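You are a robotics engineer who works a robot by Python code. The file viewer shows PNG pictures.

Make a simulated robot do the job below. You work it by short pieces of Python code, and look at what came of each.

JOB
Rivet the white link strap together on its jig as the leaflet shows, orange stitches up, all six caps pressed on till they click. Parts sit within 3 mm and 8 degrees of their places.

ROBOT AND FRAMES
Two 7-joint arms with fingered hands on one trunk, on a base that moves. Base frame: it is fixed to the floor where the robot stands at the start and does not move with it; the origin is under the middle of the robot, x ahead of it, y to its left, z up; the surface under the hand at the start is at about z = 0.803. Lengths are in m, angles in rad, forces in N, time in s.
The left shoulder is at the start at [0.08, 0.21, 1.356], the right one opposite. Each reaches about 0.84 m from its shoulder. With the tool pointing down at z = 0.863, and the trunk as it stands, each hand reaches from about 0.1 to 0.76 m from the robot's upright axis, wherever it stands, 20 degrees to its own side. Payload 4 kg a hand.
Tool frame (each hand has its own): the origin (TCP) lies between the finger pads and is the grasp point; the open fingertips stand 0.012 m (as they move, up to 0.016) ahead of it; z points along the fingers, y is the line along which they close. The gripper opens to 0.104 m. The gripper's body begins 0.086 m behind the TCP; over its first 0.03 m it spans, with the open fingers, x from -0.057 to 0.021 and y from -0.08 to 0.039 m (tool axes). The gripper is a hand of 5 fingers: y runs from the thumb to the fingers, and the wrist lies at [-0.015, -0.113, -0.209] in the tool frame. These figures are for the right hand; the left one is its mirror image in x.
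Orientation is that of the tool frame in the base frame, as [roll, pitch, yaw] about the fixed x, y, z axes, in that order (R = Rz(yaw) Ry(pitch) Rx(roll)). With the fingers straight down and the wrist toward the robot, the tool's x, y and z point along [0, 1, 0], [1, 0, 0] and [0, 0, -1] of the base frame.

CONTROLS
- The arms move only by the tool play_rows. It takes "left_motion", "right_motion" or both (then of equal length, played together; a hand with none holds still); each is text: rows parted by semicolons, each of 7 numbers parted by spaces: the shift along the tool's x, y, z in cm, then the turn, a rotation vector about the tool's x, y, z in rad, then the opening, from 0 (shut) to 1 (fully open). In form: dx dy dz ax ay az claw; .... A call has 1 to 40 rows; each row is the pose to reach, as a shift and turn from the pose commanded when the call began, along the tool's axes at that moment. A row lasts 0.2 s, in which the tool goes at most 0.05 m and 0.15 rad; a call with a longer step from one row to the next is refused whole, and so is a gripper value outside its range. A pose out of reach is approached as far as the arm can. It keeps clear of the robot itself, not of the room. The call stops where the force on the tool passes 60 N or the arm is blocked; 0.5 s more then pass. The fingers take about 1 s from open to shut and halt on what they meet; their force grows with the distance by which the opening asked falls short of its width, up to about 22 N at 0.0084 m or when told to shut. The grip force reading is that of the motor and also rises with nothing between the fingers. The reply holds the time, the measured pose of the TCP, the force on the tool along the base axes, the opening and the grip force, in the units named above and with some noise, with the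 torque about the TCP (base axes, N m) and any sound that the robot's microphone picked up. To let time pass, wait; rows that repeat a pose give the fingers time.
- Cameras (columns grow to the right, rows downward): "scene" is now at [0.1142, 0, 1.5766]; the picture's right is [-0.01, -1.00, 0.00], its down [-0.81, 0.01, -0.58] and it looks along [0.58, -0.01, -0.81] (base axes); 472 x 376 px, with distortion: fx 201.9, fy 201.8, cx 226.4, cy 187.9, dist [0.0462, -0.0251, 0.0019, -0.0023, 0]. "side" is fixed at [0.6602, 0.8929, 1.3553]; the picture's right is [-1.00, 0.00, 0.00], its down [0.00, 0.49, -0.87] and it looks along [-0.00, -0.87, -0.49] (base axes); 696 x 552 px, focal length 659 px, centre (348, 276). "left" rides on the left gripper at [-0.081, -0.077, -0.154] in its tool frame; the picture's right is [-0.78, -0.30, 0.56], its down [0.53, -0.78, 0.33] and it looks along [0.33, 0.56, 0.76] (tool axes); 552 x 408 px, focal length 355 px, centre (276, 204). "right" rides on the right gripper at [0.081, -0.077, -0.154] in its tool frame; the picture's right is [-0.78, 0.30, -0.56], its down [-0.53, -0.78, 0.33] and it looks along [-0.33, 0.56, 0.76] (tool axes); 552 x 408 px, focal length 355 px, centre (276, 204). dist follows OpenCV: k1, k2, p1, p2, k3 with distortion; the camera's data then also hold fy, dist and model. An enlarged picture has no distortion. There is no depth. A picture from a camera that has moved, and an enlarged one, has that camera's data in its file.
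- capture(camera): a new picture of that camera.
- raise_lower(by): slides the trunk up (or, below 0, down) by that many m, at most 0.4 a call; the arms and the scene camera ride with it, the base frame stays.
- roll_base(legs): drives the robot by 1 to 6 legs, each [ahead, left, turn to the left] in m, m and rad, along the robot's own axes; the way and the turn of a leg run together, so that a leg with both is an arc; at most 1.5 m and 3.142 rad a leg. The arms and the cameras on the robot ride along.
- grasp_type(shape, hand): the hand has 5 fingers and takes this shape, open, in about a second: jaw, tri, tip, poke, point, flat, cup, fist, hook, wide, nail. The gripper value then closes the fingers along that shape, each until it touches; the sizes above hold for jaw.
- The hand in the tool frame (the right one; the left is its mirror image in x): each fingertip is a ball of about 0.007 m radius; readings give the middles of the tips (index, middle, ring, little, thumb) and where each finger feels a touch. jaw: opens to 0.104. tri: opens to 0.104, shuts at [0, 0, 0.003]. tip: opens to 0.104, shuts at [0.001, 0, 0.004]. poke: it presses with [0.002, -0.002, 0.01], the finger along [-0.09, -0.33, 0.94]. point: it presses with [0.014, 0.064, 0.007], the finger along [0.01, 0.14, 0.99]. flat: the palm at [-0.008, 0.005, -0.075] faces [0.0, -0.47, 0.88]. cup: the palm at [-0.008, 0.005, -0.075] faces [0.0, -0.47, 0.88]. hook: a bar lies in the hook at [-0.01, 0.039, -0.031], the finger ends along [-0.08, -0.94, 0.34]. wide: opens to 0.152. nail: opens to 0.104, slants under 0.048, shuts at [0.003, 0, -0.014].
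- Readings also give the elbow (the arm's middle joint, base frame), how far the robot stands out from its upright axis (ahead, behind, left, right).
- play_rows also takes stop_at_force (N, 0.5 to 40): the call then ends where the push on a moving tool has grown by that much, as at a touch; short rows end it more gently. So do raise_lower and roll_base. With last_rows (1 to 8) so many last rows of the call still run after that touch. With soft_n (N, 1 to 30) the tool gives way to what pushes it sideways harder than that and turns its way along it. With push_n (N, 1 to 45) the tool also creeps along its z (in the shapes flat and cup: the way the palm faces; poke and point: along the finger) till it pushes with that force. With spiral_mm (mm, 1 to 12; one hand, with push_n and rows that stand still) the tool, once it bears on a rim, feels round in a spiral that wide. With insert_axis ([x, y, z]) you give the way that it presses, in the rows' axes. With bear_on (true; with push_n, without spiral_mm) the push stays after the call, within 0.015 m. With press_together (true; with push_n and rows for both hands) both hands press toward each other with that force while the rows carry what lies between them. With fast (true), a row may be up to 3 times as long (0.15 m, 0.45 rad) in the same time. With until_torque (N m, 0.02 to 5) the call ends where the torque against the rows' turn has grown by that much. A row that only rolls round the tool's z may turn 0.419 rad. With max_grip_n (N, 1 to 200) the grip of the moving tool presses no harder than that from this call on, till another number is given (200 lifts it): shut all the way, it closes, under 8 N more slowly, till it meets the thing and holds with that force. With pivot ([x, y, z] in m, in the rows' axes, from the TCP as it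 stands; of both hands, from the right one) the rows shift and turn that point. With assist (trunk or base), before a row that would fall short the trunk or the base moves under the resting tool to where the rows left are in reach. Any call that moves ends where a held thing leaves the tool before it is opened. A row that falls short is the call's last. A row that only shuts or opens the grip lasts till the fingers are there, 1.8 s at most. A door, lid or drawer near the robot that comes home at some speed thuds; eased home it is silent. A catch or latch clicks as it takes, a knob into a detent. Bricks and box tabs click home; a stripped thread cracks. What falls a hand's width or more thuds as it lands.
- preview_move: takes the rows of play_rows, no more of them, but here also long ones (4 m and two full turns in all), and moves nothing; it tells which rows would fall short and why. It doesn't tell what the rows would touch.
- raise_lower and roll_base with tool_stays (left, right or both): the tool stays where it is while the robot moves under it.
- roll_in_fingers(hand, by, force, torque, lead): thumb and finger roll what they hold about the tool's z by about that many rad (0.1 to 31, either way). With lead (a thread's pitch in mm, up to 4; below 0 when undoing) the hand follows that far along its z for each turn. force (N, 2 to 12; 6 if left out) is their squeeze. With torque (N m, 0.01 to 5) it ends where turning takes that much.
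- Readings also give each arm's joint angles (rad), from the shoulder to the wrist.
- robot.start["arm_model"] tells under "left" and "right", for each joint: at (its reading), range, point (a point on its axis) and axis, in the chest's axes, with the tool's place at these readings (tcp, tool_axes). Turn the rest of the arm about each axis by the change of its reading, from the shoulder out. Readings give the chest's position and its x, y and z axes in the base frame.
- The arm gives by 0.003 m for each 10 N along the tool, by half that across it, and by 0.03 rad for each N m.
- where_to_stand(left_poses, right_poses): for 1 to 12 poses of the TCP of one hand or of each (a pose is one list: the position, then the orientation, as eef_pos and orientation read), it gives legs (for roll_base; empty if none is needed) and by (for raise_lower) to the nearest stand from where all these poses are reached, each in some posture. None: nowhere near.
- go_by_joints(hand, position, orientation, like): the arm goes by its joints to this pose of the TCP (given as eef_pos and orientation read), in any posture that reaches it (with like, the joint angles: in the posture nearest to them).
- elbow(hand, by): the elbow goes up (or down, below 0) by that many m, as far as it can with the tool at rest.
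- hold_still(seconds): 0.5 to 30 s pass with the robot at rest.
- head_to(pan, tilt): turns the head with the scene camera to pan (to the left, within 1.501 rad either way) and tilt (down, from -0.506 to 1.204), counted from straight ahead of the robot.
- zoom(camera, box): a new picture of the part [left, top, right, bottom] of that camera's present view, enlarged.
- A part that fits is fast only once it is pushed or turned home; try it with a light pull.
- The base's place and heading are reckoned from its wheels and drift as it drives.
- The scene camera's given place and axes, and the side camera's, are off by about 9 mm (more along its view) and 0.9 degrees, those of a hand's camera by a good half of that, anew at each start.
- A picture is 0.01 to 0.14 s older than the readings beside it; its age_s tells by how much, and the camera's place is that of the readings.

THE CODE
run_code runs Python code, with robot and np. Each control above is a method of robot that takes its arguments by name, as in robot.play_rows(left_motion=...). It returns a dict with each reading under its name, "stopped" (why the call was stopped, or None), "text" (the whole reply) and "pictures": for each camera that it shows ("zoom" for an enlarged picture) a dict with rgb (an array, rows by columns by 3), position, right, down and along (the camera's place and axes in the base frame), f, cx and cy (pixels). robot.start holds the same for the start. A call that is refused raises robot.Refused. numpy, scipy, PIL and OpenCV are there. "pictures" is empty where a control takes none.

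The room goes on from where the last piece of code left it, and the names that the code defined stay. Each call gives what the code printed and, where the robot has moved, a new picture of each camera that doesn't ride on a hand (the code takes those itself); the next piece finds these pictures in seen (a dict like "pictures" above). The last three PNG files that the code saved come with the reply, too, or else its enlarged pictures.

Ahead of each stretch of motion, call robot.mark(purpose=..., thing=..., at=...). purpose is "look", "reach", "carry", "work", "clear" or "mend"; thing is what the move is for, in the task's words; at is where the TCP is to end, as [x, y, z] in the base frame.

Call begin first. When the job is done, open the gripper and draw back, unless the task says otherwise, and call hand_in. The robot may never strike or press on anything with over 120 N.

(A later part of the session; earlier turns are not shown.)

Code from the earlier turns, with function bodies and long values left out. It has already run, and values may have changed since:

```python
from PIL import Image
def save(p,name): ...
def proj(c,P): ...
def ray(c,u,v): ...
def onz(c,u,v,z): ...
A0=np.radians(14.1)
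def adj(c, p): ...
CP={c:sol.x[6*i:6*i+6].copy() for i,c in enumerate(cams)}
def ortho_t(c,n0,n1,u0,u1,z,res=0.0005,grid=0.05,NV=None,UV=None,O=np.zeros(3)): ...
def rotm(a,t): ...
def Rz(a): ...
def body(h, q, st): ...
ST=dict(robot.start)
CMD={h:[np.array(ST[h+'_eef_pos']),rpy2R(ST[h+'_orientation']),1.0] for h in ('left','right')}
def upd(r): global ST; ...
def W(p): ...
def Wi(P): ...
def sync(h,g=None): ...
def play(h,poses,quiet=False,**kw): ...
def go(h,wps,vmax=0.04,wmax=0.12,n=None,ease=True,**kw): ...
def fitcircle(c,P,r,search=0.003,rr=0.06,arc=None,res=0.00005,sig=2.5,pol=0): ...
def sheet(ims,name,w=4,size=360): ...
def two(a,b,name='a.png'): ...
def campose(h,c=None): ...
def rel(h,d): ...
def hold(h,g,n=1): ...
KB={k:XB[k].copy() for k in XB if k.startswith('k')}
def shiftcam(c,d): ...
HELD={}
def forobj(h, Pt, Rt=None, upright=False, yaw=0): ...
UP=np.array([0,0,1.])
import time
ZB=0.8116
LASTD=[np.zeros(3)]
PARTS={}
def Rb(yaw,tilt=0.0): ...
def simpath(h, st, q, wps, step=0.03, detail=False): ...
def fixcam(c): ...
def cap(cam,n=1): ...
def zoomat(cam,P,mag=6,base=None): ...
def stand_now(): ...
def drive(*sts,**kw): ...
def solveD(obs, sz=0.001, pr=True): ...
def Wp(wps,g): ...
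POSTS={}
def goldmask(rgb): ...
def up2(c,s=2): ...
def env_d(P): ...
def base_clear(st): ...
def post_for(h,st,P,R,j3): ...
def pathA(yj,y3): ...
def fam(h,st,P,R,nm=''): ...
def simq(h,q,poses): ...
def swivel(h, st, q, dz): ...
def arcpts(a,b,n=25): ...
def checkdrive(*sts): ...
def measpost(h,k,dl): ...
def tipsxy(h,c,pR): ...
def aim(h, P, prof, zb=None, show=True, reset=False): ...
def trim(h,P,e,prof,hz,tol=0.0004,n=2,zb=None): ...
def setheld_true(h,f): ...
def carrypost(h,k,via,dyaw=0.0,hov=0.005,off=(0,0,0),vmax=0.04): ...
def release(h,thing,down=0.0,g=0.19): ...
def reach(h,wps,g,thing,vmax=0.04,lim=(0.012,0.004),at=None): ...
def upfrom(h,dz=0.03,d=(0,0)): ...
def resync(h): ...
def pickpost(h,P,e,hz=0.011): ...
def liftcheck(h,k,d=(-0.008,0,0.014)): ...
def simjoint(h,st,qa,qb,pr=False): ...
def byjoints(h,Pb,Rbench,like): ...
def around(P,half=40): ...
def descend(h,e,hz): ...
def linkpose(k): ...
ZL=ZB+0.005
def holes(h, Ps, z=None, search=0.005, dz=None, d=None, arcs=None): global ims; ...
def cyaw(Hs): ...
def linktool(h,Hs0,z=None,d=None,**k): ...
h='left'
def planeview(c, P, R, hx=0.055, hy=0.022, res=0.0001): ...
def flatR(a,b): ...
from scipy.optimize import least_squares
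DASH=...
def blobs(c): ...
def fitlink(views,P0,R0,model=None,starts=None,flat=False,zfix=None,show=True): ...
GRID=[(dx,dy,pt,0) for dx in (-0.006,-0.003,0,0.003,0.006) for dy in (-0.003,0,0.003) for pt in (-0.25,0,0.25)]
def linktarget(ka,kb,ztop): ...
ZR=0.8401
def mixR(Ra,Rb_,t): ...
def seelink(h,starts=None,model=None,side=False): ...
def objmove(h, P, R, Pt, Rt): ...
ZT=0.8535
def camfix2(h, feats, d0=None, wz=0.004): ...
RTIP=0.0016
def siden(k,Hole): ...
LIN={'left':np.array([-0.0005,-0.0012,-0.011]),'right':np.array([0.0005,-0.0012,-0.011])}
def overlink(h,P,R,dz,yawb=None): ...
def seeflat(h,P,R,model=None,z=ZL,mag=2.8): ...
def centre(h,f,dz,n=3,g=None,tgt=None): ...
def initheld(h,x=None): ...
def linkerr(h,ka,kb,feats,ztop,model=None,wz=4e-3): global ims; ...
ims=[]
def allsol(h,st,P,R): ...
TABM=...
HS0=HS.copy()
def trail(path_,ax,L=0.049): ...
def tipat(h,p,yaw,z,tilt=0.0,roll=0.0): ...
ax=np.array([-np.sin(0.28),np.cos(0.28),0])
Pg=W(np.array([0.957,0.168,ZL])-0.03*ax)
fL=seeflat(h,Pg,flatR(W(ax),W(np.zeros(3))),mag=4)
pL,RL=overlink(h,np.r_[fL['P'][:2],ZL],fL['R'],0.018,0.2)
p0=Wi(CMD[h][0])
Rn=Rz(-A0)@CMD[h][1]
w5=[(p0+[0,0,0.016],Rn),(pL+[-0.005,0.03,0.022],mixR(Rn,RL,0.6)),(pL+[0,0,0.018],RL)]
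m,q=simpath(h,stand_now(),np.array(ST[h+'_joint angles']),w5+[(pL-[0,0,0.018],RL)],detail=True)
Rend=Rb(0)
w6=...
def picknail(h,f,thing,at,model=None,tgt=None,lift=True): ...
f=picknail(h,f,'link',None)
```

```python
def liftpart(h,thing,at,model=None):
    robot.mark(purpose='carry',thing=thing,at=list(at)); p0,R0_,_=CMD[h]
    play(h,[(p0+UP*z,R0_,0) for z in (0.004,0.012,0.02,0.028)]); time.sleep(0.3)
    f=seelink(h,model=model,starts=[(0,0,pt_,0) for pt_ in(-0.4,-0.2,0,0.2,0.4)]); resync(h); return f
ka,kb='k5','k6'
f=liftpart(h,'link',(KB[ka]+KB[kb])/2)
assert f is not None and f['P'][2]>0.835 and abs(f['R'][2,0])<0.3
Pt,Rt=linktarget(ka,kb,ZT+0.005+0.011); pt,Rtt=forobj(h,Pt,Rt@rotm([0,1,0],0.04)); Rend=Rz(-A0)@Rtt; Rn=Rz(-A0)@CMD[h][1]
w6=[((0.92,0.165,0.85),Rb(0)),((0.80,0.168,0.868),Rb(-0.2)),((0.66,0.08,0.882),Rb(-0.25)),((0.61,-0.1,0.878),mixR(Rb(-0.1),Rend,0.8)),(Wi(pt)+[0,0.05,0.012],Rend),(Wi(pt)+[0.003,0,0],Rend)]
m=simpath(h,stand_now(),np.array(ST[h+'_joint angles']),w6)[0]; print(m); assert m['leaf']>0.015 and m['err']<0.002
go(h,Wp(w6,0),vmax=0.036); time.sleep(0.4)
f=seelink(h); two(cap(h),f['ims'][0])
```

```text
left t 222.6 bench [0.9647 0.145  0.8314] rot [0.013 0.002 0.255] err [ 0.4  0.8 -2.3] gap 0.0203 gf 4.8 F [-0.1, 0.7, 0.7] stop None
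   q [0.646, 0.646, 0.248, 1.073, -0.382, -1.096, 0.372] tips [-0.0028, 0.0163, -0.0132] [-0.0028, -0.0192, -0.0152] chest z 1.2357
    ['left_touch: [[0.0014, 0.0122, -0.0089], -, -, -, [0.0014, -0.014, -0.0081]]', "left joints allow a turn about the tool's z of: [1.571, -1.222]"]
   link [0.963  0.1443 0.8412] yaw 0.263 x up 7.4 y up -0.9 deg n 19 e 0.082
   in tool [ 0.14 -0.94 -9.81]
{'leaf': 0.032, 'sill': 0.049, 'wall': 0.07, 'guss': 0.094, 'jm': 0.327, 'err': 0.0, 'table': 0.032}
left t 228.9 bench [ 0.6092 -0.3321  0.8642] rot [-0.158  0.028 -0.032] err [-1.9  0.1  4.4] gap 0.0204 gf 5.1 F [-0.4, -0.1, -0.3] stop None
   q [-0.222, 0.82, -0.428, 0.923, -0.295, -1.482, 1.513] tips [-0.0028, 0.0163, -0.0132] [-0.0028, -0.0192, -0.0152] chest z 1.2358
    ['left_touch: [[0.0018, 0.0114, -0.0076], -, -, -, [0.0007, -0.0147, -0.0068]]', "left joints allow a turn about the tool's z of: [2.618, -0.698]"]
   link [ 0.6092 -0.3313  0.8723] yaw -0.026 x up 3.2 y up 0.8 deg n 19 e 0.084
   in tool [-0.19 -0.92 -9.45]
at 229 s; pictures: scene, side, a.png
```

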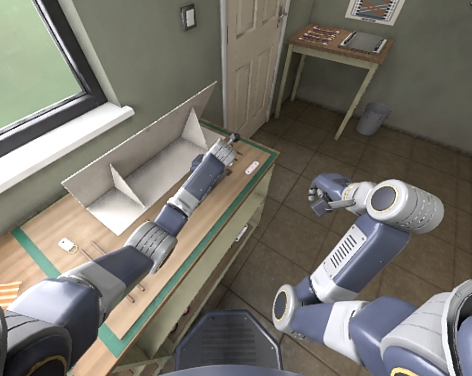

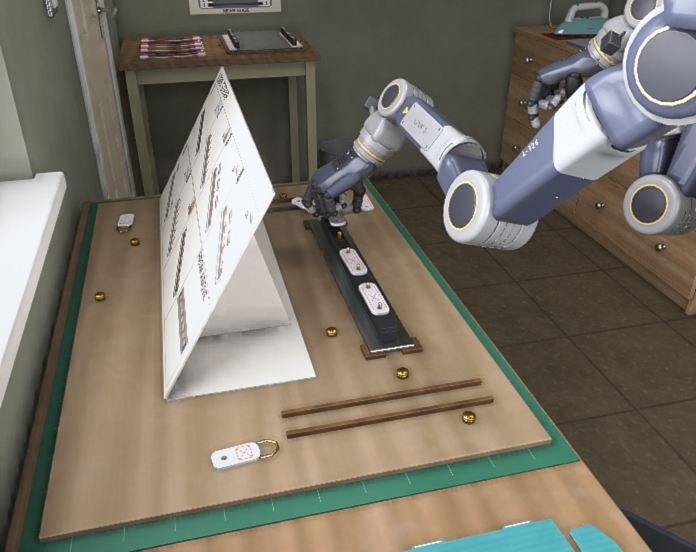

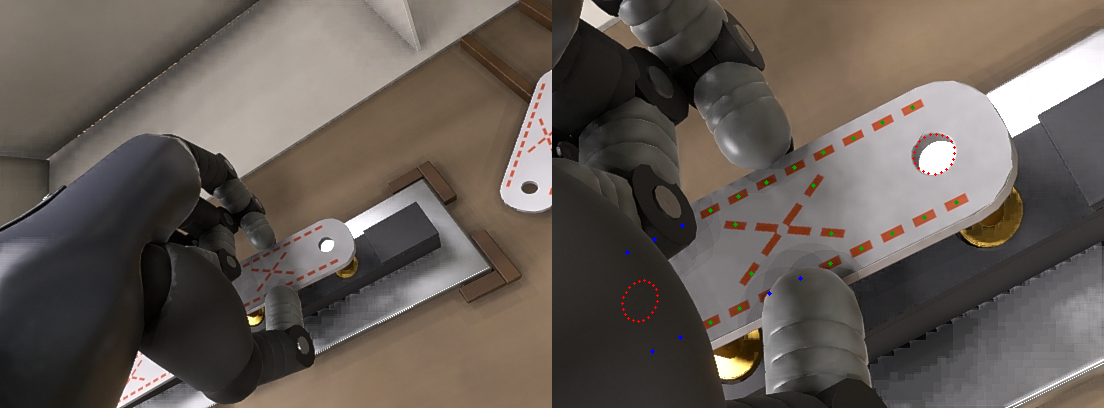

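```python
P,R,Pt,Rt=linkerr(h,ka,kb,[('k6','head',(125,290)),('k5','head',(150,260))],ZT+0.005+0.002); keep=list(ims)
assert np.linalg.norm(LASTD[0])<0.004
p1,R1=objmove(h,P,R,Pt,Rt); go(h,[(p1,R1,0)],n=4); time.sleep(0.35)
ims=keep; f=seelink(h); ims.append(f['ims'][0]); P,R=f['P'],f['R']; print(np.round(Rz(-A0)@(P-Pt)*1000,2)); siden(ka,P+0.03*R[:,0]); ims.append(zoomat(h,POSTS[kb]+0.016*UP,6)['rgb']); sheet(ims,'a.png',w=4)
```

```text
link [ 0.6092 -0.3313  0.8723] yaw -0.026 x up 3.3 y up 0.8 deg n 19 e 0.083
   in tool [-0.19 -0.93 -9.46]
   shift [ 1.42  0.45 -1.63] res [0.05, 0.05]
   link - target [ 3.38  0.07 10.16] turn [ 3.29  0.7  -0.33]
left t 230.6 bench [ 0.6071 -0.3334  0.8538] rot [-0.212  0.017 -0.022] err [-0.6 -0.2  4. ] gap 0.0204 gf 4.5 F [0.0, -0.9, -0.6] stop None
   q [-0.216, 0.768, -0.433, 0.96, -0.323, -1.435, 1.573] tips [-0.0028, 0.0163, -0.0132] [-0.0028, -0.0192, -0.0152] chest z 1.2358
    ['left_touch: [[0.0005, 0.0112, -0.0082], -, -, -, [0.0013, -0.0139, -0.0072]]', "left joints allow a turn about the tool's z of: [2.793, -0.873]"]
   link [ 0.606  -0.3298  0.8613] yaw -0.013 x up 0.3 y up 0.2 deg n 19 e 0.081
   in tool [-0.22 -0.95 -9.49]
[-1.25  1.19  0.83]
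   side: hole [3.15 3.15 0.  ] post [-0.08  0.3 ] hole-post [1.76 4.  ]
at 231 s; pictures: scene, side, a.png
```

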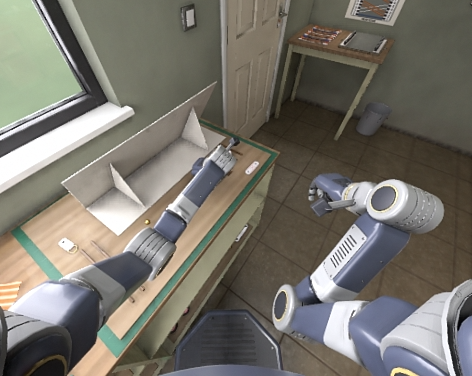

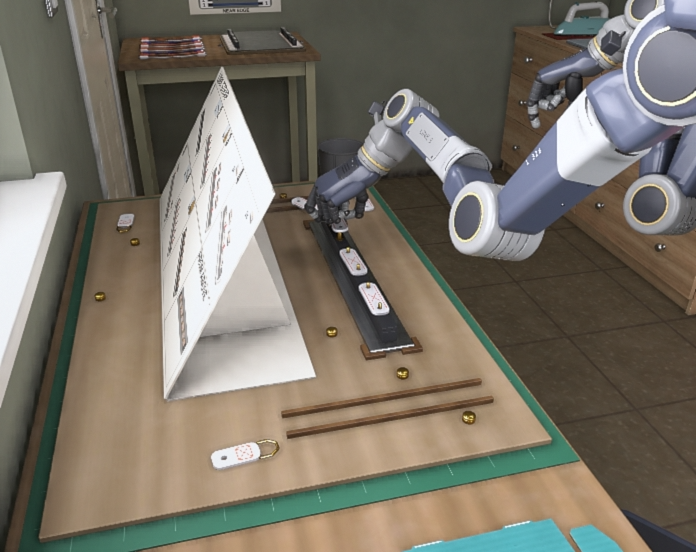

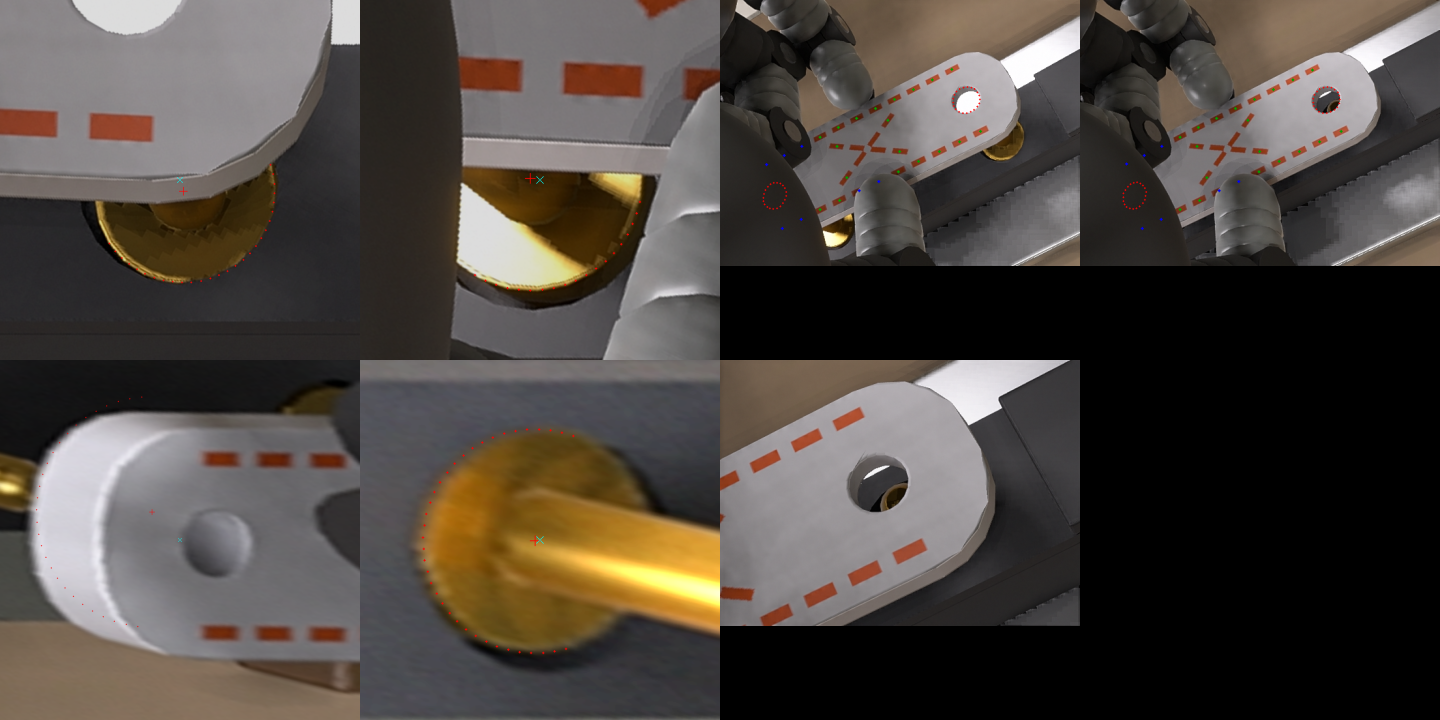

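```python
def combofix(h,feats,Hole=None,extra=None,d0=None):
    # shift of the hand camera from jig features that it sees, and from a hole of the held part seen by the side camera
    c0=cap(h); rows=[]; d=np.zeros(3) if d0 is None else d0
    def sol():
        A=sum(w*M for M,P,w in rows)+np.eye(3)*0.01; return np.linalg.solve(A,sum(w*M@P for M,P,w in rows))
    if Hole is not None:
        c=adj(zoomat('side',Hole,8),CP['side']); f=fitcircle(c,Hole,0.00365,search=0.006,rr=0.02,pol=1); ims.append(f['im'])
        r_=ray(c,*f['px']); rows.append((np.eye(3)-np.outer(r_,r_),c['position']-Hole,1)); d=sol()
    for i,ft in enumerate(feats):
        k,kind=ft[:2]; arc=ft[2] if len(ft)>2 else None; s=0.003 if i==0 else 0.0015
        if kind=='head': P=POSTS[k]+0.0025*UP; rad=0.00688; kw=dict(pol=-1,rr=0.015 if arc is None else 0)
        elif kind=='tip': P=np.r_[POSTS[k][:2],ZT]; rad=RTIP; kw=dict(rr=0.05,res=0.000025)
        elif kind=='neck': P=np.r_[POSTS[k][:2],ZT-0.003]; rad=0.00297; kw=dict(rr=0,res=0.000025)
        c=adj(zoomat(h,P-d,base=c0),CP[h]); f=fitcircle(shiftcam(c,d),P,rad,search=s,arc=arc,**kw); r_=ray(c,*f['px']); ims.append(f['im'])
        rows.append((np.eye(3)-np.outer(r_,r_),P-c['position'],1)); d=sol()
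    print('   shift',np.round(Rz(-A0)@d*1000,2),'res',[round(float(np.linalg.norm(M@(P-d)))*1000,2) for M,P,w in rows]); return d
ims=[]; d=combofix(h,[('k6','tip')],P+0.03*R[:,0]); print(np.round(Rz(-A0)@(P+d-Pt)*1000,2)); sheet(ims,'a.png',size=500)
```

```text
shift [ 0.16 -0.58  1.58] res [0.03, 0.04]
[-1.09  0.6   2.41]
at 231 s; pictures: a.png
```

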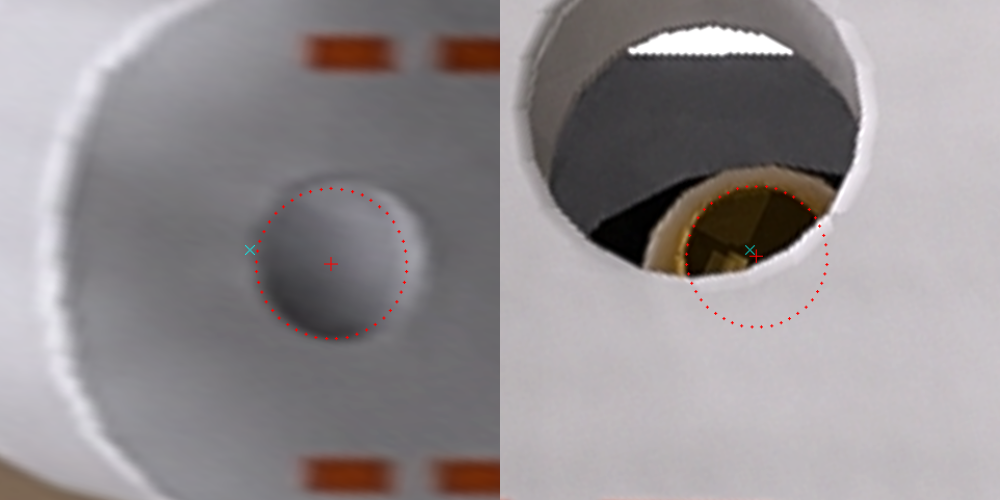

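```python
p0=rel(h,[0.0009,-0.0006,0]); R0_=CMD[h][1]
r=play(h,[(p0-UP*z,R0_,0) for z in (0.0015,0.004,0.0065,0.009)],stop_at_force=2.5); time.sleep(0.3)
ims=[]; f=seelink(h); P,R=f['P'],f['R']; d=combofix(h,[('k6','tip')],P+0.03*R[:,0]); print(np.round(Rz(-A0)@(P+d-Pt)*1000,2))
two(zoomat(h,Pt,2.2),zoomat('side',KB[ka]+0.01*UP,8))
```

```text
left t 231.7 bench [ 0.6077 -0.3351  0.8454] rot [-0.212  0.017 -0.022] err [-0.6 -1.4  4.6] gap 0.0204 gf 4.8 F [-0.3, 0.0, -0.2] stop None
   q [-0.22, 0.768, -0.433, 0.934, -0.325, -1.412, 1.583] tips [-0.0028, 0.0163, -0.0132] [-0.0028, -0.0192, -0.0152] chest z 1.2358
    ['left_touch: [[0.0008, 0.0117, -0.0078], -, -, -, [0.001, -0.0137, -0.007]]', "left joints allow a turn about the tool's z of: [2.618, -0.698]"]
   link [ 0.6058 -0.3314  0.8536] yaw -0.013 x up 0.7 y up 0.2 deg n 19 e 0.080
   in tool [-0.22 -0.92 -9.46]
   shift [ 1.36 -0.    1.45] res [0.15, 0.17]
[-0.04 -0.42 -5.45]
at 232 s; pictures: scene, side, a.png
```

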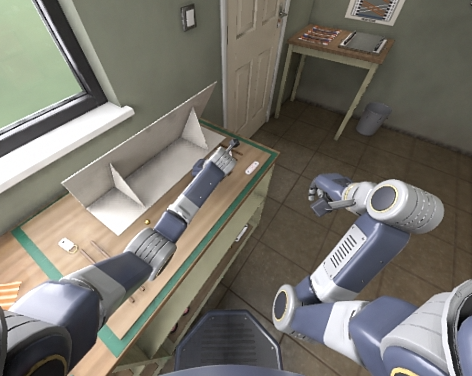

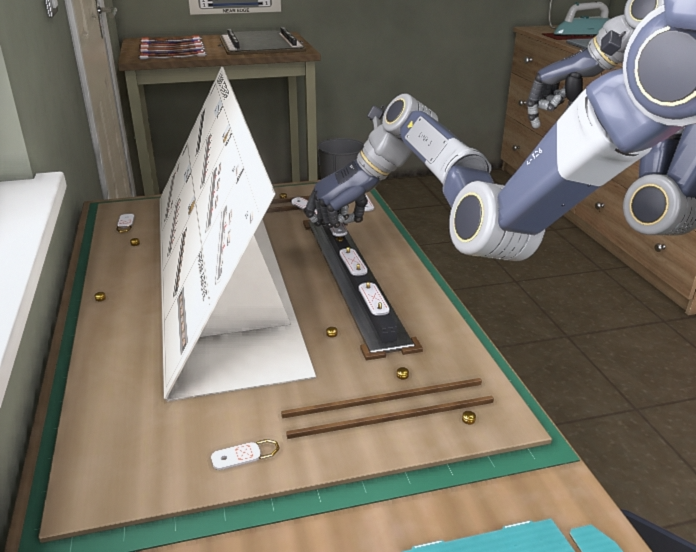

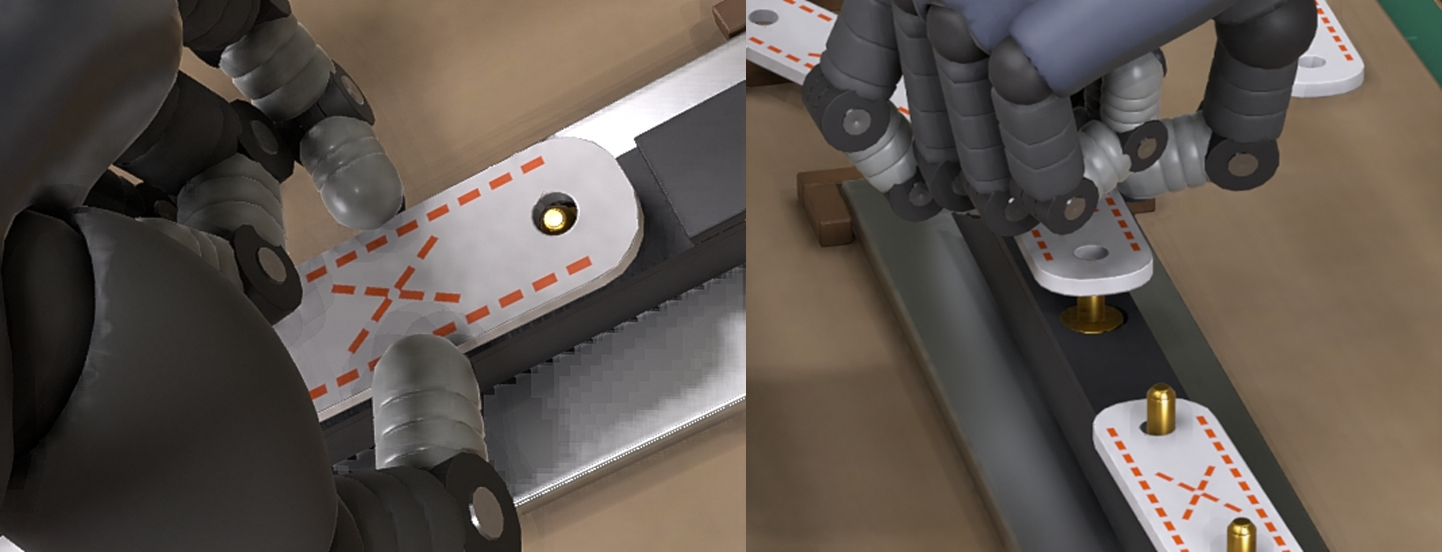

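```python
p0=rel(h,[0,0.0002,0]); R0_=CMD[h][1]
r=play(h,[(p0-UP*z,R0_,0) for z in (0.003,0.0065,0.0097)],stop_at_force=2.5)
release(h,'link',down=0.0003,g=0.33); time.sleep(0.3)
two(zoomat(h,Pt,2.2),zoomat('side',KB[ka]+0.01*UP,8)); save(cap(h),'b.png'); save(zoomat('side',W([0.6,-0.52,0.82]),5),'c.png')
```

```text
left t 232.9 bench [ 0.6088 -0.3342  0.8349] rot [-0.212  0.017 -0.022] err [ 0.4 -0.5  3.8] gap 0.0204 gf 4.5 F [-0.6, 0.2, -0.4] stop None
   q [-0.222, 0.759, -0.433, 0.909, -0.33, -1.384, 1.597] tips [-0.0028, 0.0163, -0.0132] [-0.0028, -0.0192, -0.0152] chest z 1.2358
    ['left_touch: [[0.001, 0.0118, -0.0082], -, -, -, [0.0005, -0.0134, -0.007]]', "left joints allow a turn about the tool's z of: [2.618, -0.698]"]
at 234 s; pictures: scene, side, a.png, b.png, c.png
```

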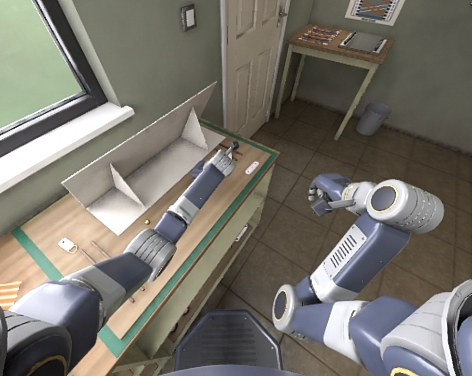

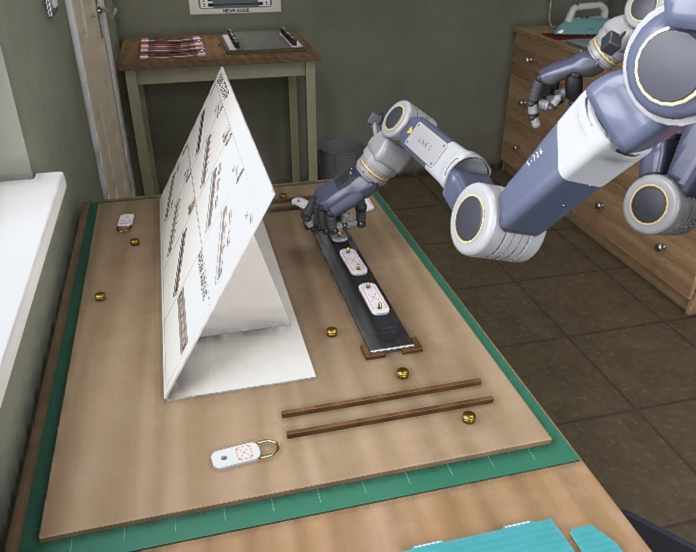

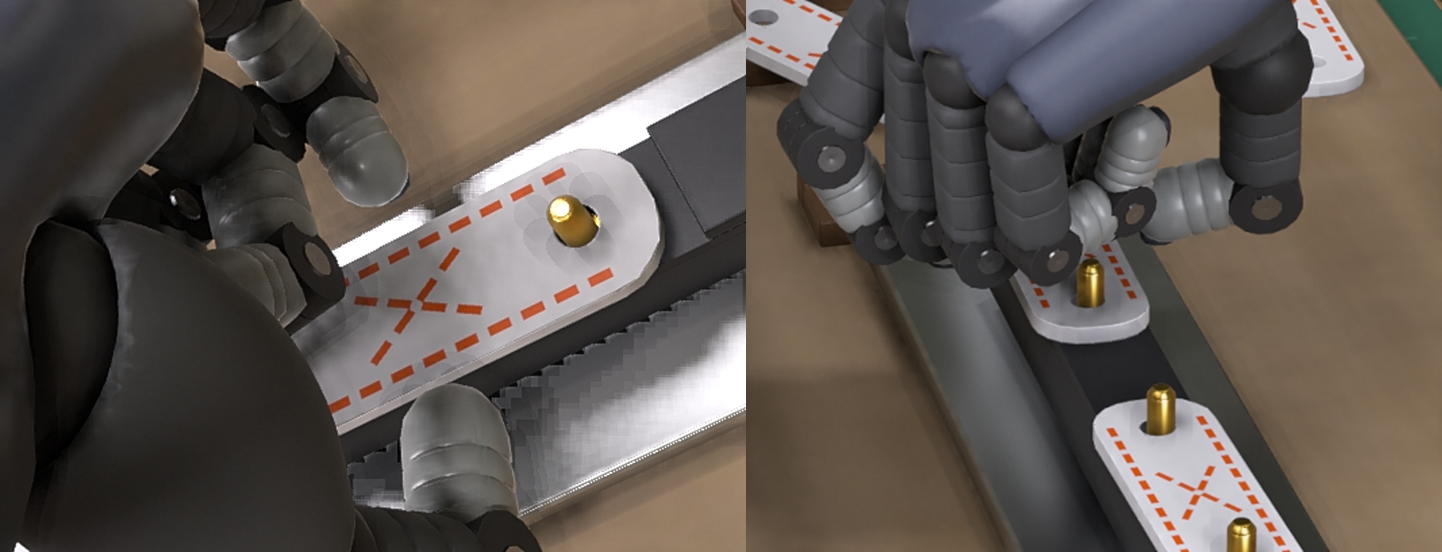

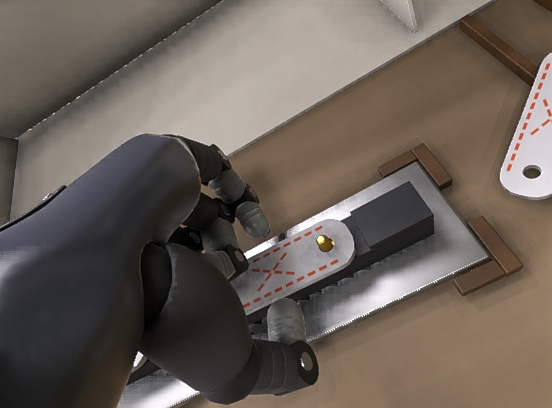

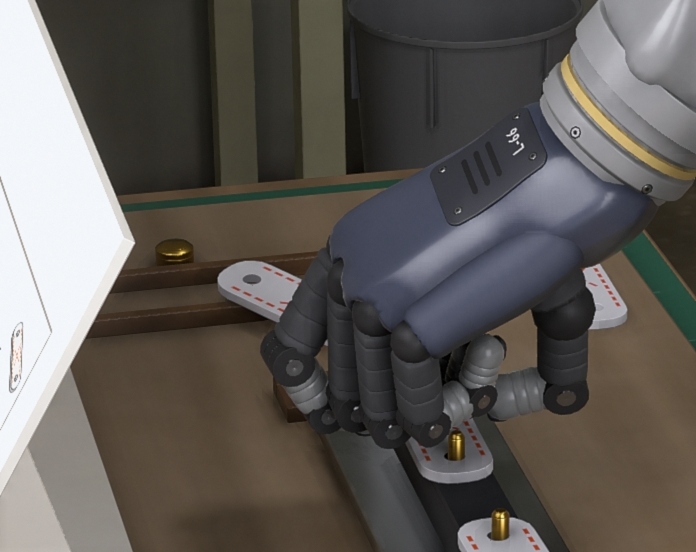

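```python
ax=np.array([-0.505,0.863,-0.18]); ax/=np.linalg.norm(ax); c4=adj(zoomat(h,W([0.61,-0.48,0.822]),3),CP[h])
R4=flatR(W(ax),W(np.zeros(3))); f4=fitlink([c4],W([0.62,-0.494,0.825]),R4,starts=[(dx,dy,0,yw) for dx in np.arange(-0.009,0.01,0.003) for dy in (-0.006,-0.003,0,0.003,0.006) for yw in(-0.1,0,0.1)]); save(dict(rgb=f4['ims'][0]),'a.png')
qR=np.array(ST['right_joint angles']); qL=np.array(ST['left_joint angles'])
Rp=Rb(0)@rotm([0,1,0],0.2); RpL=Rb(0)@rotm([0,1,0],-0.2); print(np.round(Rz(-A0)@CMD['left'][1],2),np.round(RpL,2))
for M_ in [(0.18,-0.05,-0.6,-0.122),(0.18,-0.08,-0.5,-0.122),(0.18,-0.1,-0.6,-0.122),(0.18,-0.1,-0.7,-0.122),(0.18,-0.06,-0.4,-0.122)]:
    pR,RR,_,_=body('right',qR,M_)
    m1,q=simpath('right',M_,qR,[((0.47,-0.49,0.88),Rb(-0.03)),((0.508,-0.502,0.806),Rb(-0.03))]); a1=q
    m2,q=simpath('right',M_,q,[((0.508,-0.49,0.87),Rb(-0.03)),((0.58,-0.25,0.89),Rp),((0.607,-0.151,0.842),Rp)]); a2=q
    m3,q=simpath('right',M_,q,[((0.607,-0.2,0.885),Rb(0)),((0.61,-0.45,0.885),Rb(0.4)),((0.62,-0.494,0.815),Rb(0.53))]); a3=q
    m4,q=simpath('left',M_,np.array([0.8,0.1,0.3,1.85,0.5,-1.7,-1.0]),[((0.72,0.17,0.87),Rb(-1.0)),((0.828,0.146,0.83),Rb(-1.47)),((0.828,0.146,0.806),Rb(-1.47))]); a4=q
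    m5,q=simpath('left',M_,q,[((0.82,0.15,0.85),Rb(-1.4)),((0.66,0.08,0.885),Rb(-0.6)),((0.61,-0.1,0.885),RpL),((0.607,-0.385,0.875),RpL),((0.607,-0.385,0.842),RpL)]); a5=q
    print(M_,np.round(pR,2))
    for m,a in ((m1,a1),(m2,a2),(m3,a3),(m4,a4),(m5,a5)): print('    ',m,np.round(a,2))
```

```text
link [ 0.6208 -0.4881  0.823 ] yaw 0.682 x up -6.5 y up 6.7 deg n 12 e 0.101
[[ 0.02  1.   -0.01]
 [ 0.98 -0.02 -0.21]
 [-0.21 -0.   -0.98]] [[ 0.    1.    0.  ]
 [ 0.98  0.   -0.2 ]
 [-0.2   0.   -0.98]]
(0.18, -0.05, -0.6, -0.122) [ 0.37 -0.47  1.01]
     {'leaf': 0.271, 'sill': 0.51, 'wall': 0.526, 'guss': 0.182, 'jm': 0.075, 'err': 0.0, 'table': 0.144} [-0.43  0.37  0.77  1.45  0.25 -1.33 -0.94]
     {'leaf': 0.167, 'sill': 0.391, 'wall': 0.427, 'guss': 0.104, 'jm': 0.462, 'err': 0.0, 'table': 0.14} [-1.15  0.39  0.51  1.48 -0.03 -1.17  0.08]
     {'leaf': 0.134, 'sill': 0.379, 'wall': 0.401, 'guss': 0.064, 'jm': 0.453, 'err': 0.0, 'table': 0.14} [-0.19  0.83  0.57  0.78  0.23 -1.39 -1.4 ]
     {'leaf': 0.072, 'sill': 0.158, 'wall': 0.196, 'guss': 0.189, 'jm': 0.073, 'err': 0.0, 'table': 0.037} [ 0.92  0.8   0.15  0.73  0.51 -1.72 -1.86]
     {'leaf': 0.073, 'sill': 0.159, 'wall': 0.196, 'guss': 0.096, 'jm': 0.136, 'err': 0.0, 'table': 0.037} [-0.21  0.63 -0.77  1.24 -0.21 -1.5   1.58]
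(0.18, -0.08, -0.5, -0.122) [ 0.42 -0.48  1.01]
     {'leaf': 0.272, 'sill': 0.51, 'wall': 0.526, 'guss': 0.182, 'jm': 0.075, 'err': 0.0, 'table': 0.143} [-0.49  0.23  0.83  1.6   0.3  -1.32 -0.85]
     {'leaf': 0.167, 'sill': 0.391, 'wall': 0.427, 'guss': 0.104, 'jm': 0.462, 'err': 0.0, 'table': 0.138} [-1.16  0.34  0.49  1.54 -0.09 -1.17  0.21]
     {'leaf': 0.134, 'sill': 0.379, 'wall': 0.401, 'guss': 0.064, 'jm': 0.413, 'err': 0.0, 'table': 0.129} [-0.21  0.7   0.62  1.01  0.25 -1.46 -1.36]
     {'leaf': 0.072, 'sill': 0.158, 'wall': 0.196, 'guss': 0.204, 'jm': 0.094, 'err': 0.0, 'table': 0.04} [ 0.86  0.87  0.11  0.59  0.53 -1.67 -1.89]
     {'leaf': 0.073, 'sill': 0.159, 'wall': 0.196, 'guss': 0.096, 'jm': 0.154, 'err': 0.0, 'table': 0.04} [-0.27  0.6  -0.74  1.27 -0.23 -1.48  1.53]
(0.18, -0.1, -0.6, -0.122) [ 0.37 -0.52  1.01]
     {'leaf': 0.271, 'sill': 0.51, 'wall': 0.526, 'guss': 0.182, 'jm': 0.075, 'err': 0.0, 'table': 0.144} [-0.59  0.25  0.75  1.58  0.27 -1.28 -0.77]
     {'leaf': 0.167, 'sill': 0.391, 'wall': 0.427, 'guss': 0.104, 'jm': 0.502, 'err': 0.0, 'table': 0.141} [-1.22  0.42  0.44  1.43 -0.12 -1.14  0.23]
     {'leaf': 0.134, 'sill': 0.379, 'wall': 0.401, 'guss': 0.064, 'jm': 0.467, 'err': 0.0, 'table': 0.132} [-0.32  0.72  0.56  0.96  0.26 -1.4  -1.3 ]
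     {'leaf': 0.072, 'sill': 0.158, 'wall': 0.196, 'guss': 0.14, 'jm': 0.052, 'err': 0.0, 'table': 0.037} [ 1.06  0.89  0.03  0.56  0.57 -1.69 -1.94]
     {'leaf': 0.073, 'sill': 0.159, 'wall': 0.196, 'guss': 0.096, 'jm': 0.113, 'err': 0.0, 'table': 0.036} [ 0.06  0.56 -1.03  1.45 -0.16 -1.55  1.59]
(0.18, -0.1, -0.7, -0.122) [ 0.33 -0.54  1.01]
     {'leaf': 0.27, 'sill': 0.51, 'wall': 0.526, 'guss': 0.182, 'jm': 0.075, 'err': 0.0, 'table': 0.144} [-0.63  0.32  0.69  1.49  0.24 -1.26 -0.77]
     {'leaf': 0.167, 'sill': 0.391, 'wall': 0.427, 'guss': 0.104, 'jm': 0.523, 'err': 0.0, 'table': 0.143} [-1.25  0.48  0.42  1.35 -0.11 -1.12  0.19]
     {'leaf': 0.134, 'sill': 0.379, 'wall': 0.401, 'guss': 0.064, 'jm': 0.513, 'err': 0.0, 'table': 0.138} [-0.38  0.79  0.5   0.82  0.27 -1.34 -1.29]
     {'leaf': 0.071, 'sill': 0.158, 'wall': 0.196, 'guss': 0.085, 'jm': 0.085, 'err': 0.0, 'table': 0.035} [ 1.28  0.89 -0.23  0.57  0.79 -1.68 -1.92]
     {'leaf': 0.073, 'sill': 0.159, 'wall': 0.196, 'guss': 0.096, 'jm': 0.138, 'err': 0.0, 'table': 0.038} [ 1.69 -0.83 -1.59  1.54 -1.1  -0.94  0.77]
(0.18, -0.06, -0.4, -0.122) [ 0.45 -0.43  1.01]
     {'leaf': 0.26, 'sill': 0.51, 'wall': 0.526, 'guss': 0.182, 'jm': 0.075, 'err': 0.0, 'table': 0.143} [-0.36  0.23  0.91  1.62  0.33 -1.37 -0.94]
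     {'leaf': 0.167, 'sill': 0.391, 'wall': 0.427, 'guss': 0.104, 'jm': 0.416, 'err': 0.0, 'table': 0.136} [-1.09  0.26  0.54  1.64 -0.05 -1.19  0.19]
     {'leaf': 0.134, 'sill': 0.379, 'wall': 0.401, 'guss': 0.064, 'jm': 0.358, 'err': 0.0, 'table': 0.117} [-0.09  0.68  0.67  1.05  0.23 -1.51 -1.42]
     {'leaf': 0.072, 'sill': 0.158, 'wall': 0.196, 'guss': 0.203, 'jm': 0.166, 'err': 0.0, 'table': 0.044} [ 0.7   0.88  0.04  0.57  0.59 -1.61 -1.82]
     {'leaf': 0.073, 'sill': 0.159, 'wall': 0.196, 'guss': 0.096, 'jm': 0.227, 'err': 0.0, 'table': 0.045} [-0.48  0.71 -0.64  1.07 -0.22 -1.41  1.53]
at 234 s; pictures: a.png
```

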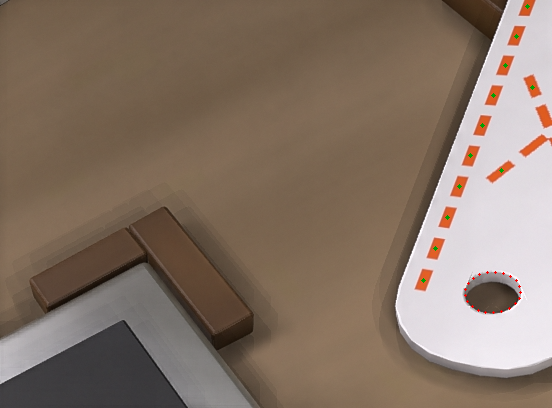

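```python
resync(h); p0=Wi(CMD[h][0]); Rn=Rz(-A0)@CMD[h][1]
w=[(p0+[0,0.001,0.026],Rn),((0.61,-0.15,0.885),Rb(-0.15)),((0.665,0.125,0.885),Rb(-0.9,-0.05))]
m,q=simpath(h,stand_now(),np.array(ST[h+'_joint angles']),w); print(m,np.round(q,2)); assert m['leaf']>0.03 and m['err']<0.002
robot.mark(purpose='clear',thing='link',at=list(W(w[-1][0]))); go(h,Wp(w,0.35),vmax=0.046)
M_=(0.178,-0.075,-0.45,stand_now()[3]); m=checkdrive(M_)
LK={}
for ka_,kb_ in (('k1','k2'),('k3','k4'),('k5','k6')):
    P_,R_=linktarget(ka_,kb_,ZR+0.005); LK[ka_]=fitlink([adj(zoomat('side',P_,6),CP['side'])],P_,R_)
save(zoomat('side',W([0.607,-0.21,0.845]),4),'a.png'); save(zoomat('side',W([0.59,-0.5,0.82]),6),'b.png')
```

```text
{'leaf': 0.107, 'sill': 0.312, 'wall': 0.354, 'guss': 0.091, 'jm': 0.26, 'err': 0.0, 'table': 0.034} [ 0.76 -0.14  0.3   2.14  0.61 -1.59 -0.86]
left t 238.5 bench [0.6667 0.1261 0.8859] rot [-0.025 -0.039 -0.899] err [1.4 1.5 0.9] gap 0.036 gf 0.1 F [0.7, 0.3, 0.1] stop None
   q [0.766, -0.124, 0.298, 2.143, 0.613, -1.602, -0.857] tips [-0.0016, 0.0257, -0.0127] [-0.0021, -0.0259, -0.0149] chest z 1.2349
    ["left joints allow a turn about the tool's z of: [0.524, -1.745]"]
{'base': 0.016, 'lleaf': 0.123, 'lsill': 0.31, 'lwall': 0.352, 'lguss': 0.191, 'ltable': 0.054, 'rleaf': 0.28, 'rsill': 0.574, 'rwall': 0.603, 'rguss': 0.299, 'rtable': 0.17}
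   link [ 0.6068 -0.2134  0.8425] yaw 0.033 x up -0.0 y up -0.2 deg n 24 e 0.031
   link [ 0.6069 -0.3356  0.8421] yaw -0.013 x up -0.1 y up -0.2 deg n 20 e 0.073
at 238 s; pictures: scene, side, a.png, b.png
```

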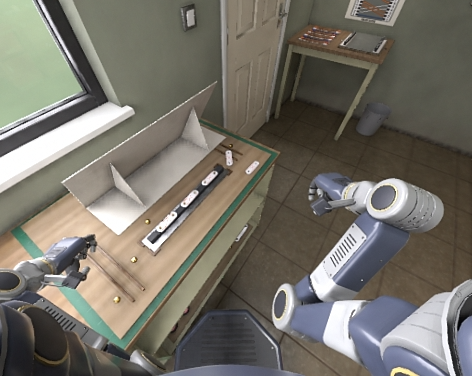

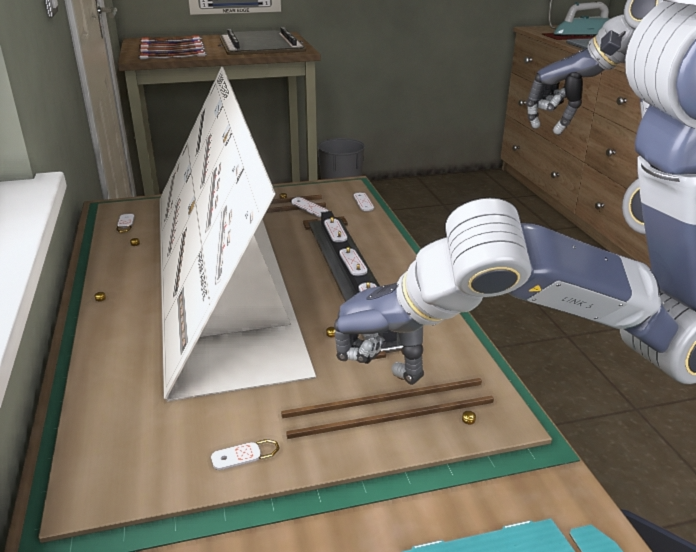

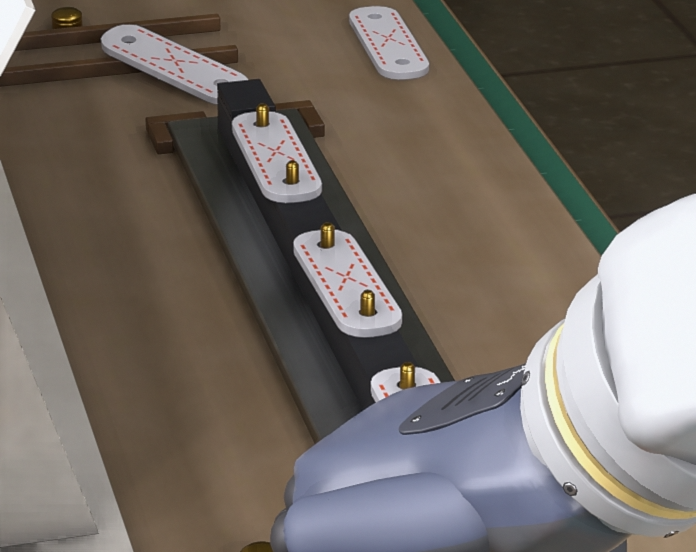

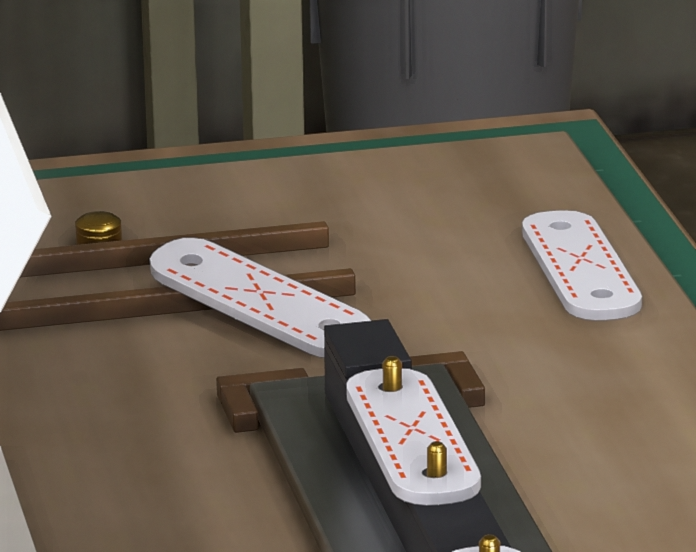

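```python
def fitscale(c,f,z):
    b=blobs(c); pr=f['pr']
    def res(x):
        P=np.r_[x[:2],z]; R=flatR(f['R'][:,0]*[1,1,0],np.zeros(3))@rotm([0,0,1],x[2])
        return np.concatenate([proj(c,P+R@(DASH[i]*[x[3],x[4],1]))-b[j,:2] for _,i,j,_,_ in pr])
    return least_squares(res,np.r_[f['P'][:2],0,1,1],x_scale=[.001,.001,.01,.01,.01]).x
for ka_,kb_ in (('k3','k4'),('k5','k6')):
    P_,R_=linktarget(ka_,kb_,ZR+0.005); c=adj(zoomat('side',P_,6),CP['side']); f_=fitlink([c],P_,R_,show=False); x=fitscale(c,f_,ZR+0.005); print(np.round(Wi(np.r_[x[:2],0]),4),x[3:])
robot.mark(purpose='reach',thing='link',at=list(W([0.508,-0.502,0.806])))
r=drive(M_); time.sleep(0.3); save(cap('right'),'a.png'); save(cap('left'),'b.png')
```

```text
[ 0.6081 -0.2087  0.    ] [0.99650902 0.99416339]
[ 0.6084 -0.3295  0.    ] [0.99790206 0.9933769 ]
legs [[0.1413, -0.1745, 0.4926]] stopped None stand [ 0.166 -0.08  -0.477 -0.122] t 240.8
at 241 s; pictures: scene, side, a.png, b.png
```

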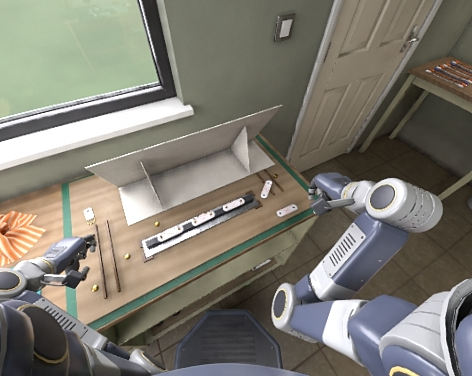

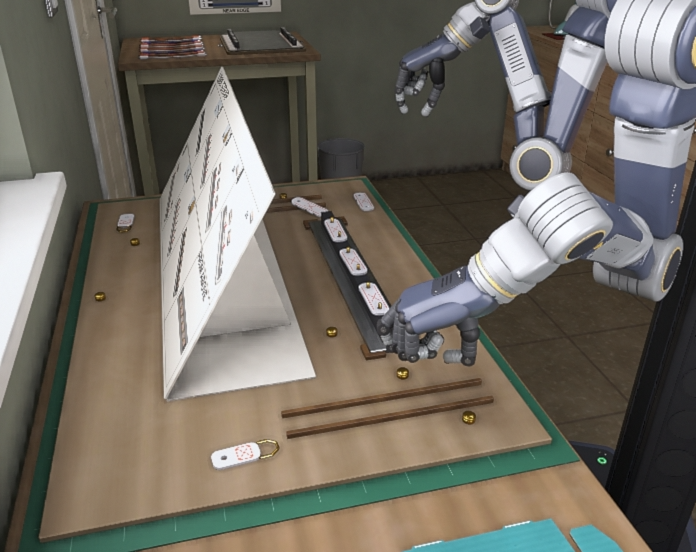

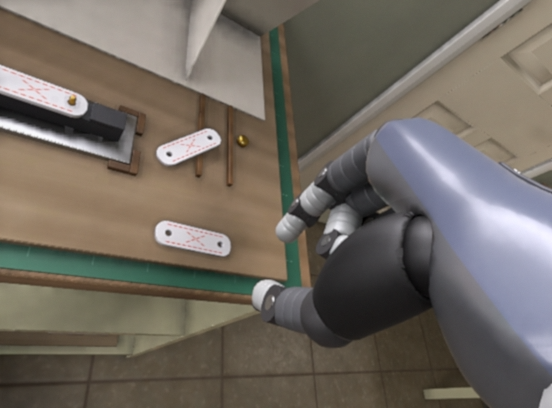

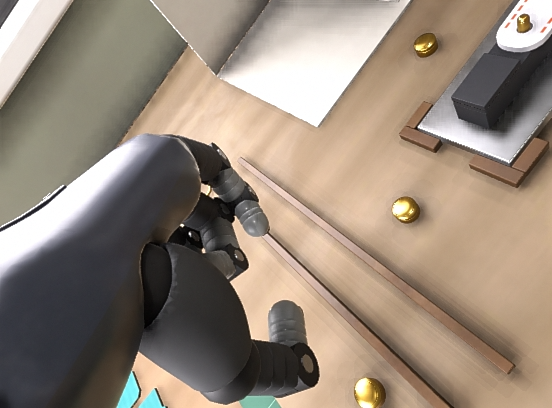

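```python
DASH=DASH*[0.9975,0.994,1]; TABM[:,:2]*=0.997
LIN['left']=LIN['left']+[-0.0003,-0.0002,-0.0005]; LIN['right']=LIN['left']*[-1,1,1]
PL={}
for ka_,kb_,yw in (('k1','k2',0.006),('k3','k4',0.034),('k5','k6',-0.013)):
    P_,R_=linktarget(ka_,kb_,ZR+0.005); PL[ka_]=(P_,flatR(W([-np.sin(yw),np.cos(yw),0]),W([0,0,0])))
BIG=[(dx,dy,0,0) for dx in np.arange(-0.015,0.016,0.003) for dy in np.arange(-0.015,0.016,0.004)]
def camview(cam,P,mag=5):
    if cam=='scene': return adj(fixcam(around(P,22)),CP['scene'])
    return adj(zoomat(cam,P,mag),CP[cam])
def linkobs(cam,P,R,starts=BIG,mag=5,model=None,sig=0.0006):
    c=camview(cam,P,mag); f=fitlink([c],P,R,flat=True,zfix=P[2],starts=starts,model=model,show=False)
    if f is None: ims.append(c['rgb']); print(cam,'none'); return []
    ims.append(f['ims'][0]); print(cam,np.round(Rz(-A0)@(f['P']-P)*1000,1),'n',f['n'],'e %.2f'%f['e'])
    return [(cam,c,proj(c,f['P']),P,sig)]
ims=[]; obs=linkobs('scene',*PL['k1'])+linkobs('scene',*PL['k5'])+linkobs('right',*PL['k5'],mag=4)
ims.append(zoomat('left',np.r_[POSTS['k1'][:2],ZT],5)['rgb']); sheet(ims,'a.png')
```

```text
scene [-4.7 -7.1  0. ] n 25 e 0.08
scene [-6.2 -5.1  0. ] n 26 e 0.09
right [-3.  -8.4  0. ] n 22 e 0.09
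at 241 s; pictures: a.png
```

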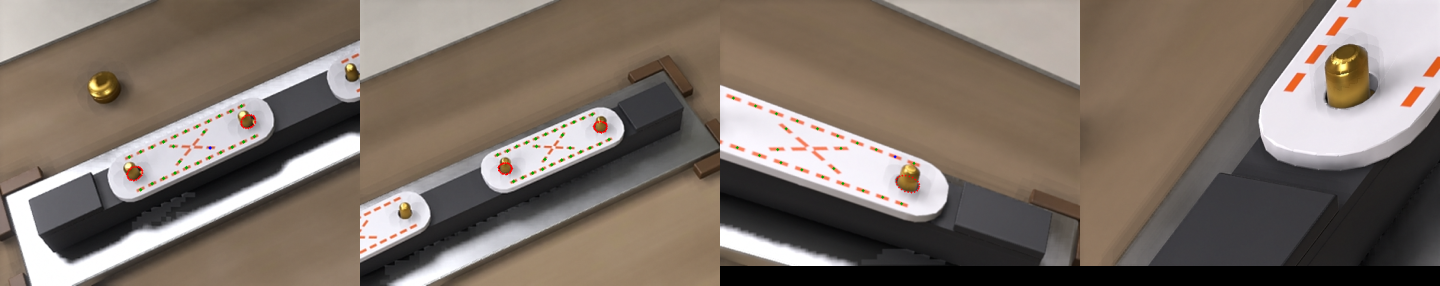

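```python
Ptip=np.r_[POSTS['k1'][:2],ZT]; c=adj(zoomat('left',Ptip,5),CP['left']); print(np.round(Rz(-A0)@(onz(c,412,81,ZT)-Ptip)*1000,1))
obs.append(('left',c,np.array([412,81.]),Ptip,0.0007))
solveD(obs); sync('left'); sync('right')
h='right'
a,b=[W(np.r_[p[:2],ZL]) for p in PARTS['L5']]
ST9=[(dx,dy,0,0) for dx in (-0.006,-0.003,0,0.003,0.006) for dy in (-0.003,0,0.003)]
f5=fitlink([camview(h,(a+b)/2,5)],(a+b)/2,flatR(a,b),starts=ST9,flat=True,zfix=ZL)
c4=camview(h,f4['P'],5); f4=fitlink([c4],f4['P'],f4['R'],starts=ST9); f4s=fitlink([camview('side',f4['P'],7)],f4['P'],f4['R'],starts=ST9); two(f4['ims'][0],f5['ims'][0]); print(Rz(-A0)@f4['R'])
Image.fromarray(ortho_t(camview(h,f4['P'],3.5),0.56,0.69,-0.58,-0.43,ZB+0.008,res=0.00017,grid=0.01,NV=Rz(A0)[:,0],UV=Rz(A0)[:,1],O=W(np.zeros(3)))).save('b.png')
```

```text
[-2.3 -6.6  0. ]
drift step [1.1 6. ] 0.0054 own [ 0.1 -0.4 -0.3  0.4  0.2 -0.2 -0.5  0.1 -0.3 -0.  -0.9 -0.3  0.  -0.8
 -0.5  2.2  0.1  0. ] res [-0.9  0.3  1.  -0.8 -0.2  0.1  0.  -0.2] stand [ 0.1682 -0.0751 -0.4717 -0.1218]
   link [ 0.5069 -0.5036  0.8166] yaw -0.037 x up 0.0 y up 0.0 deg n 26 e 0.048
   link [ 0.6215 -0.4889  0.8233] yaw 0.679 x up -7.2 y up 5.8 deg n 26 e 0.044
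   link [ 0.6226 -0.4881  0.8226] yaw 0.680 x up -7.5 y up 5.9 deg n 24 e 0.036
[[-6.22867087e-01 -7.82327259e-01  8.07311532e-04]
 [ 7.72283216e-01 -6.14704814e-01  1.60364042e-01]
 [-1.24960903e-01  1.00508957e-01  9.87057608e-01]]
at 241 s; pictures: a.png, b.png
```

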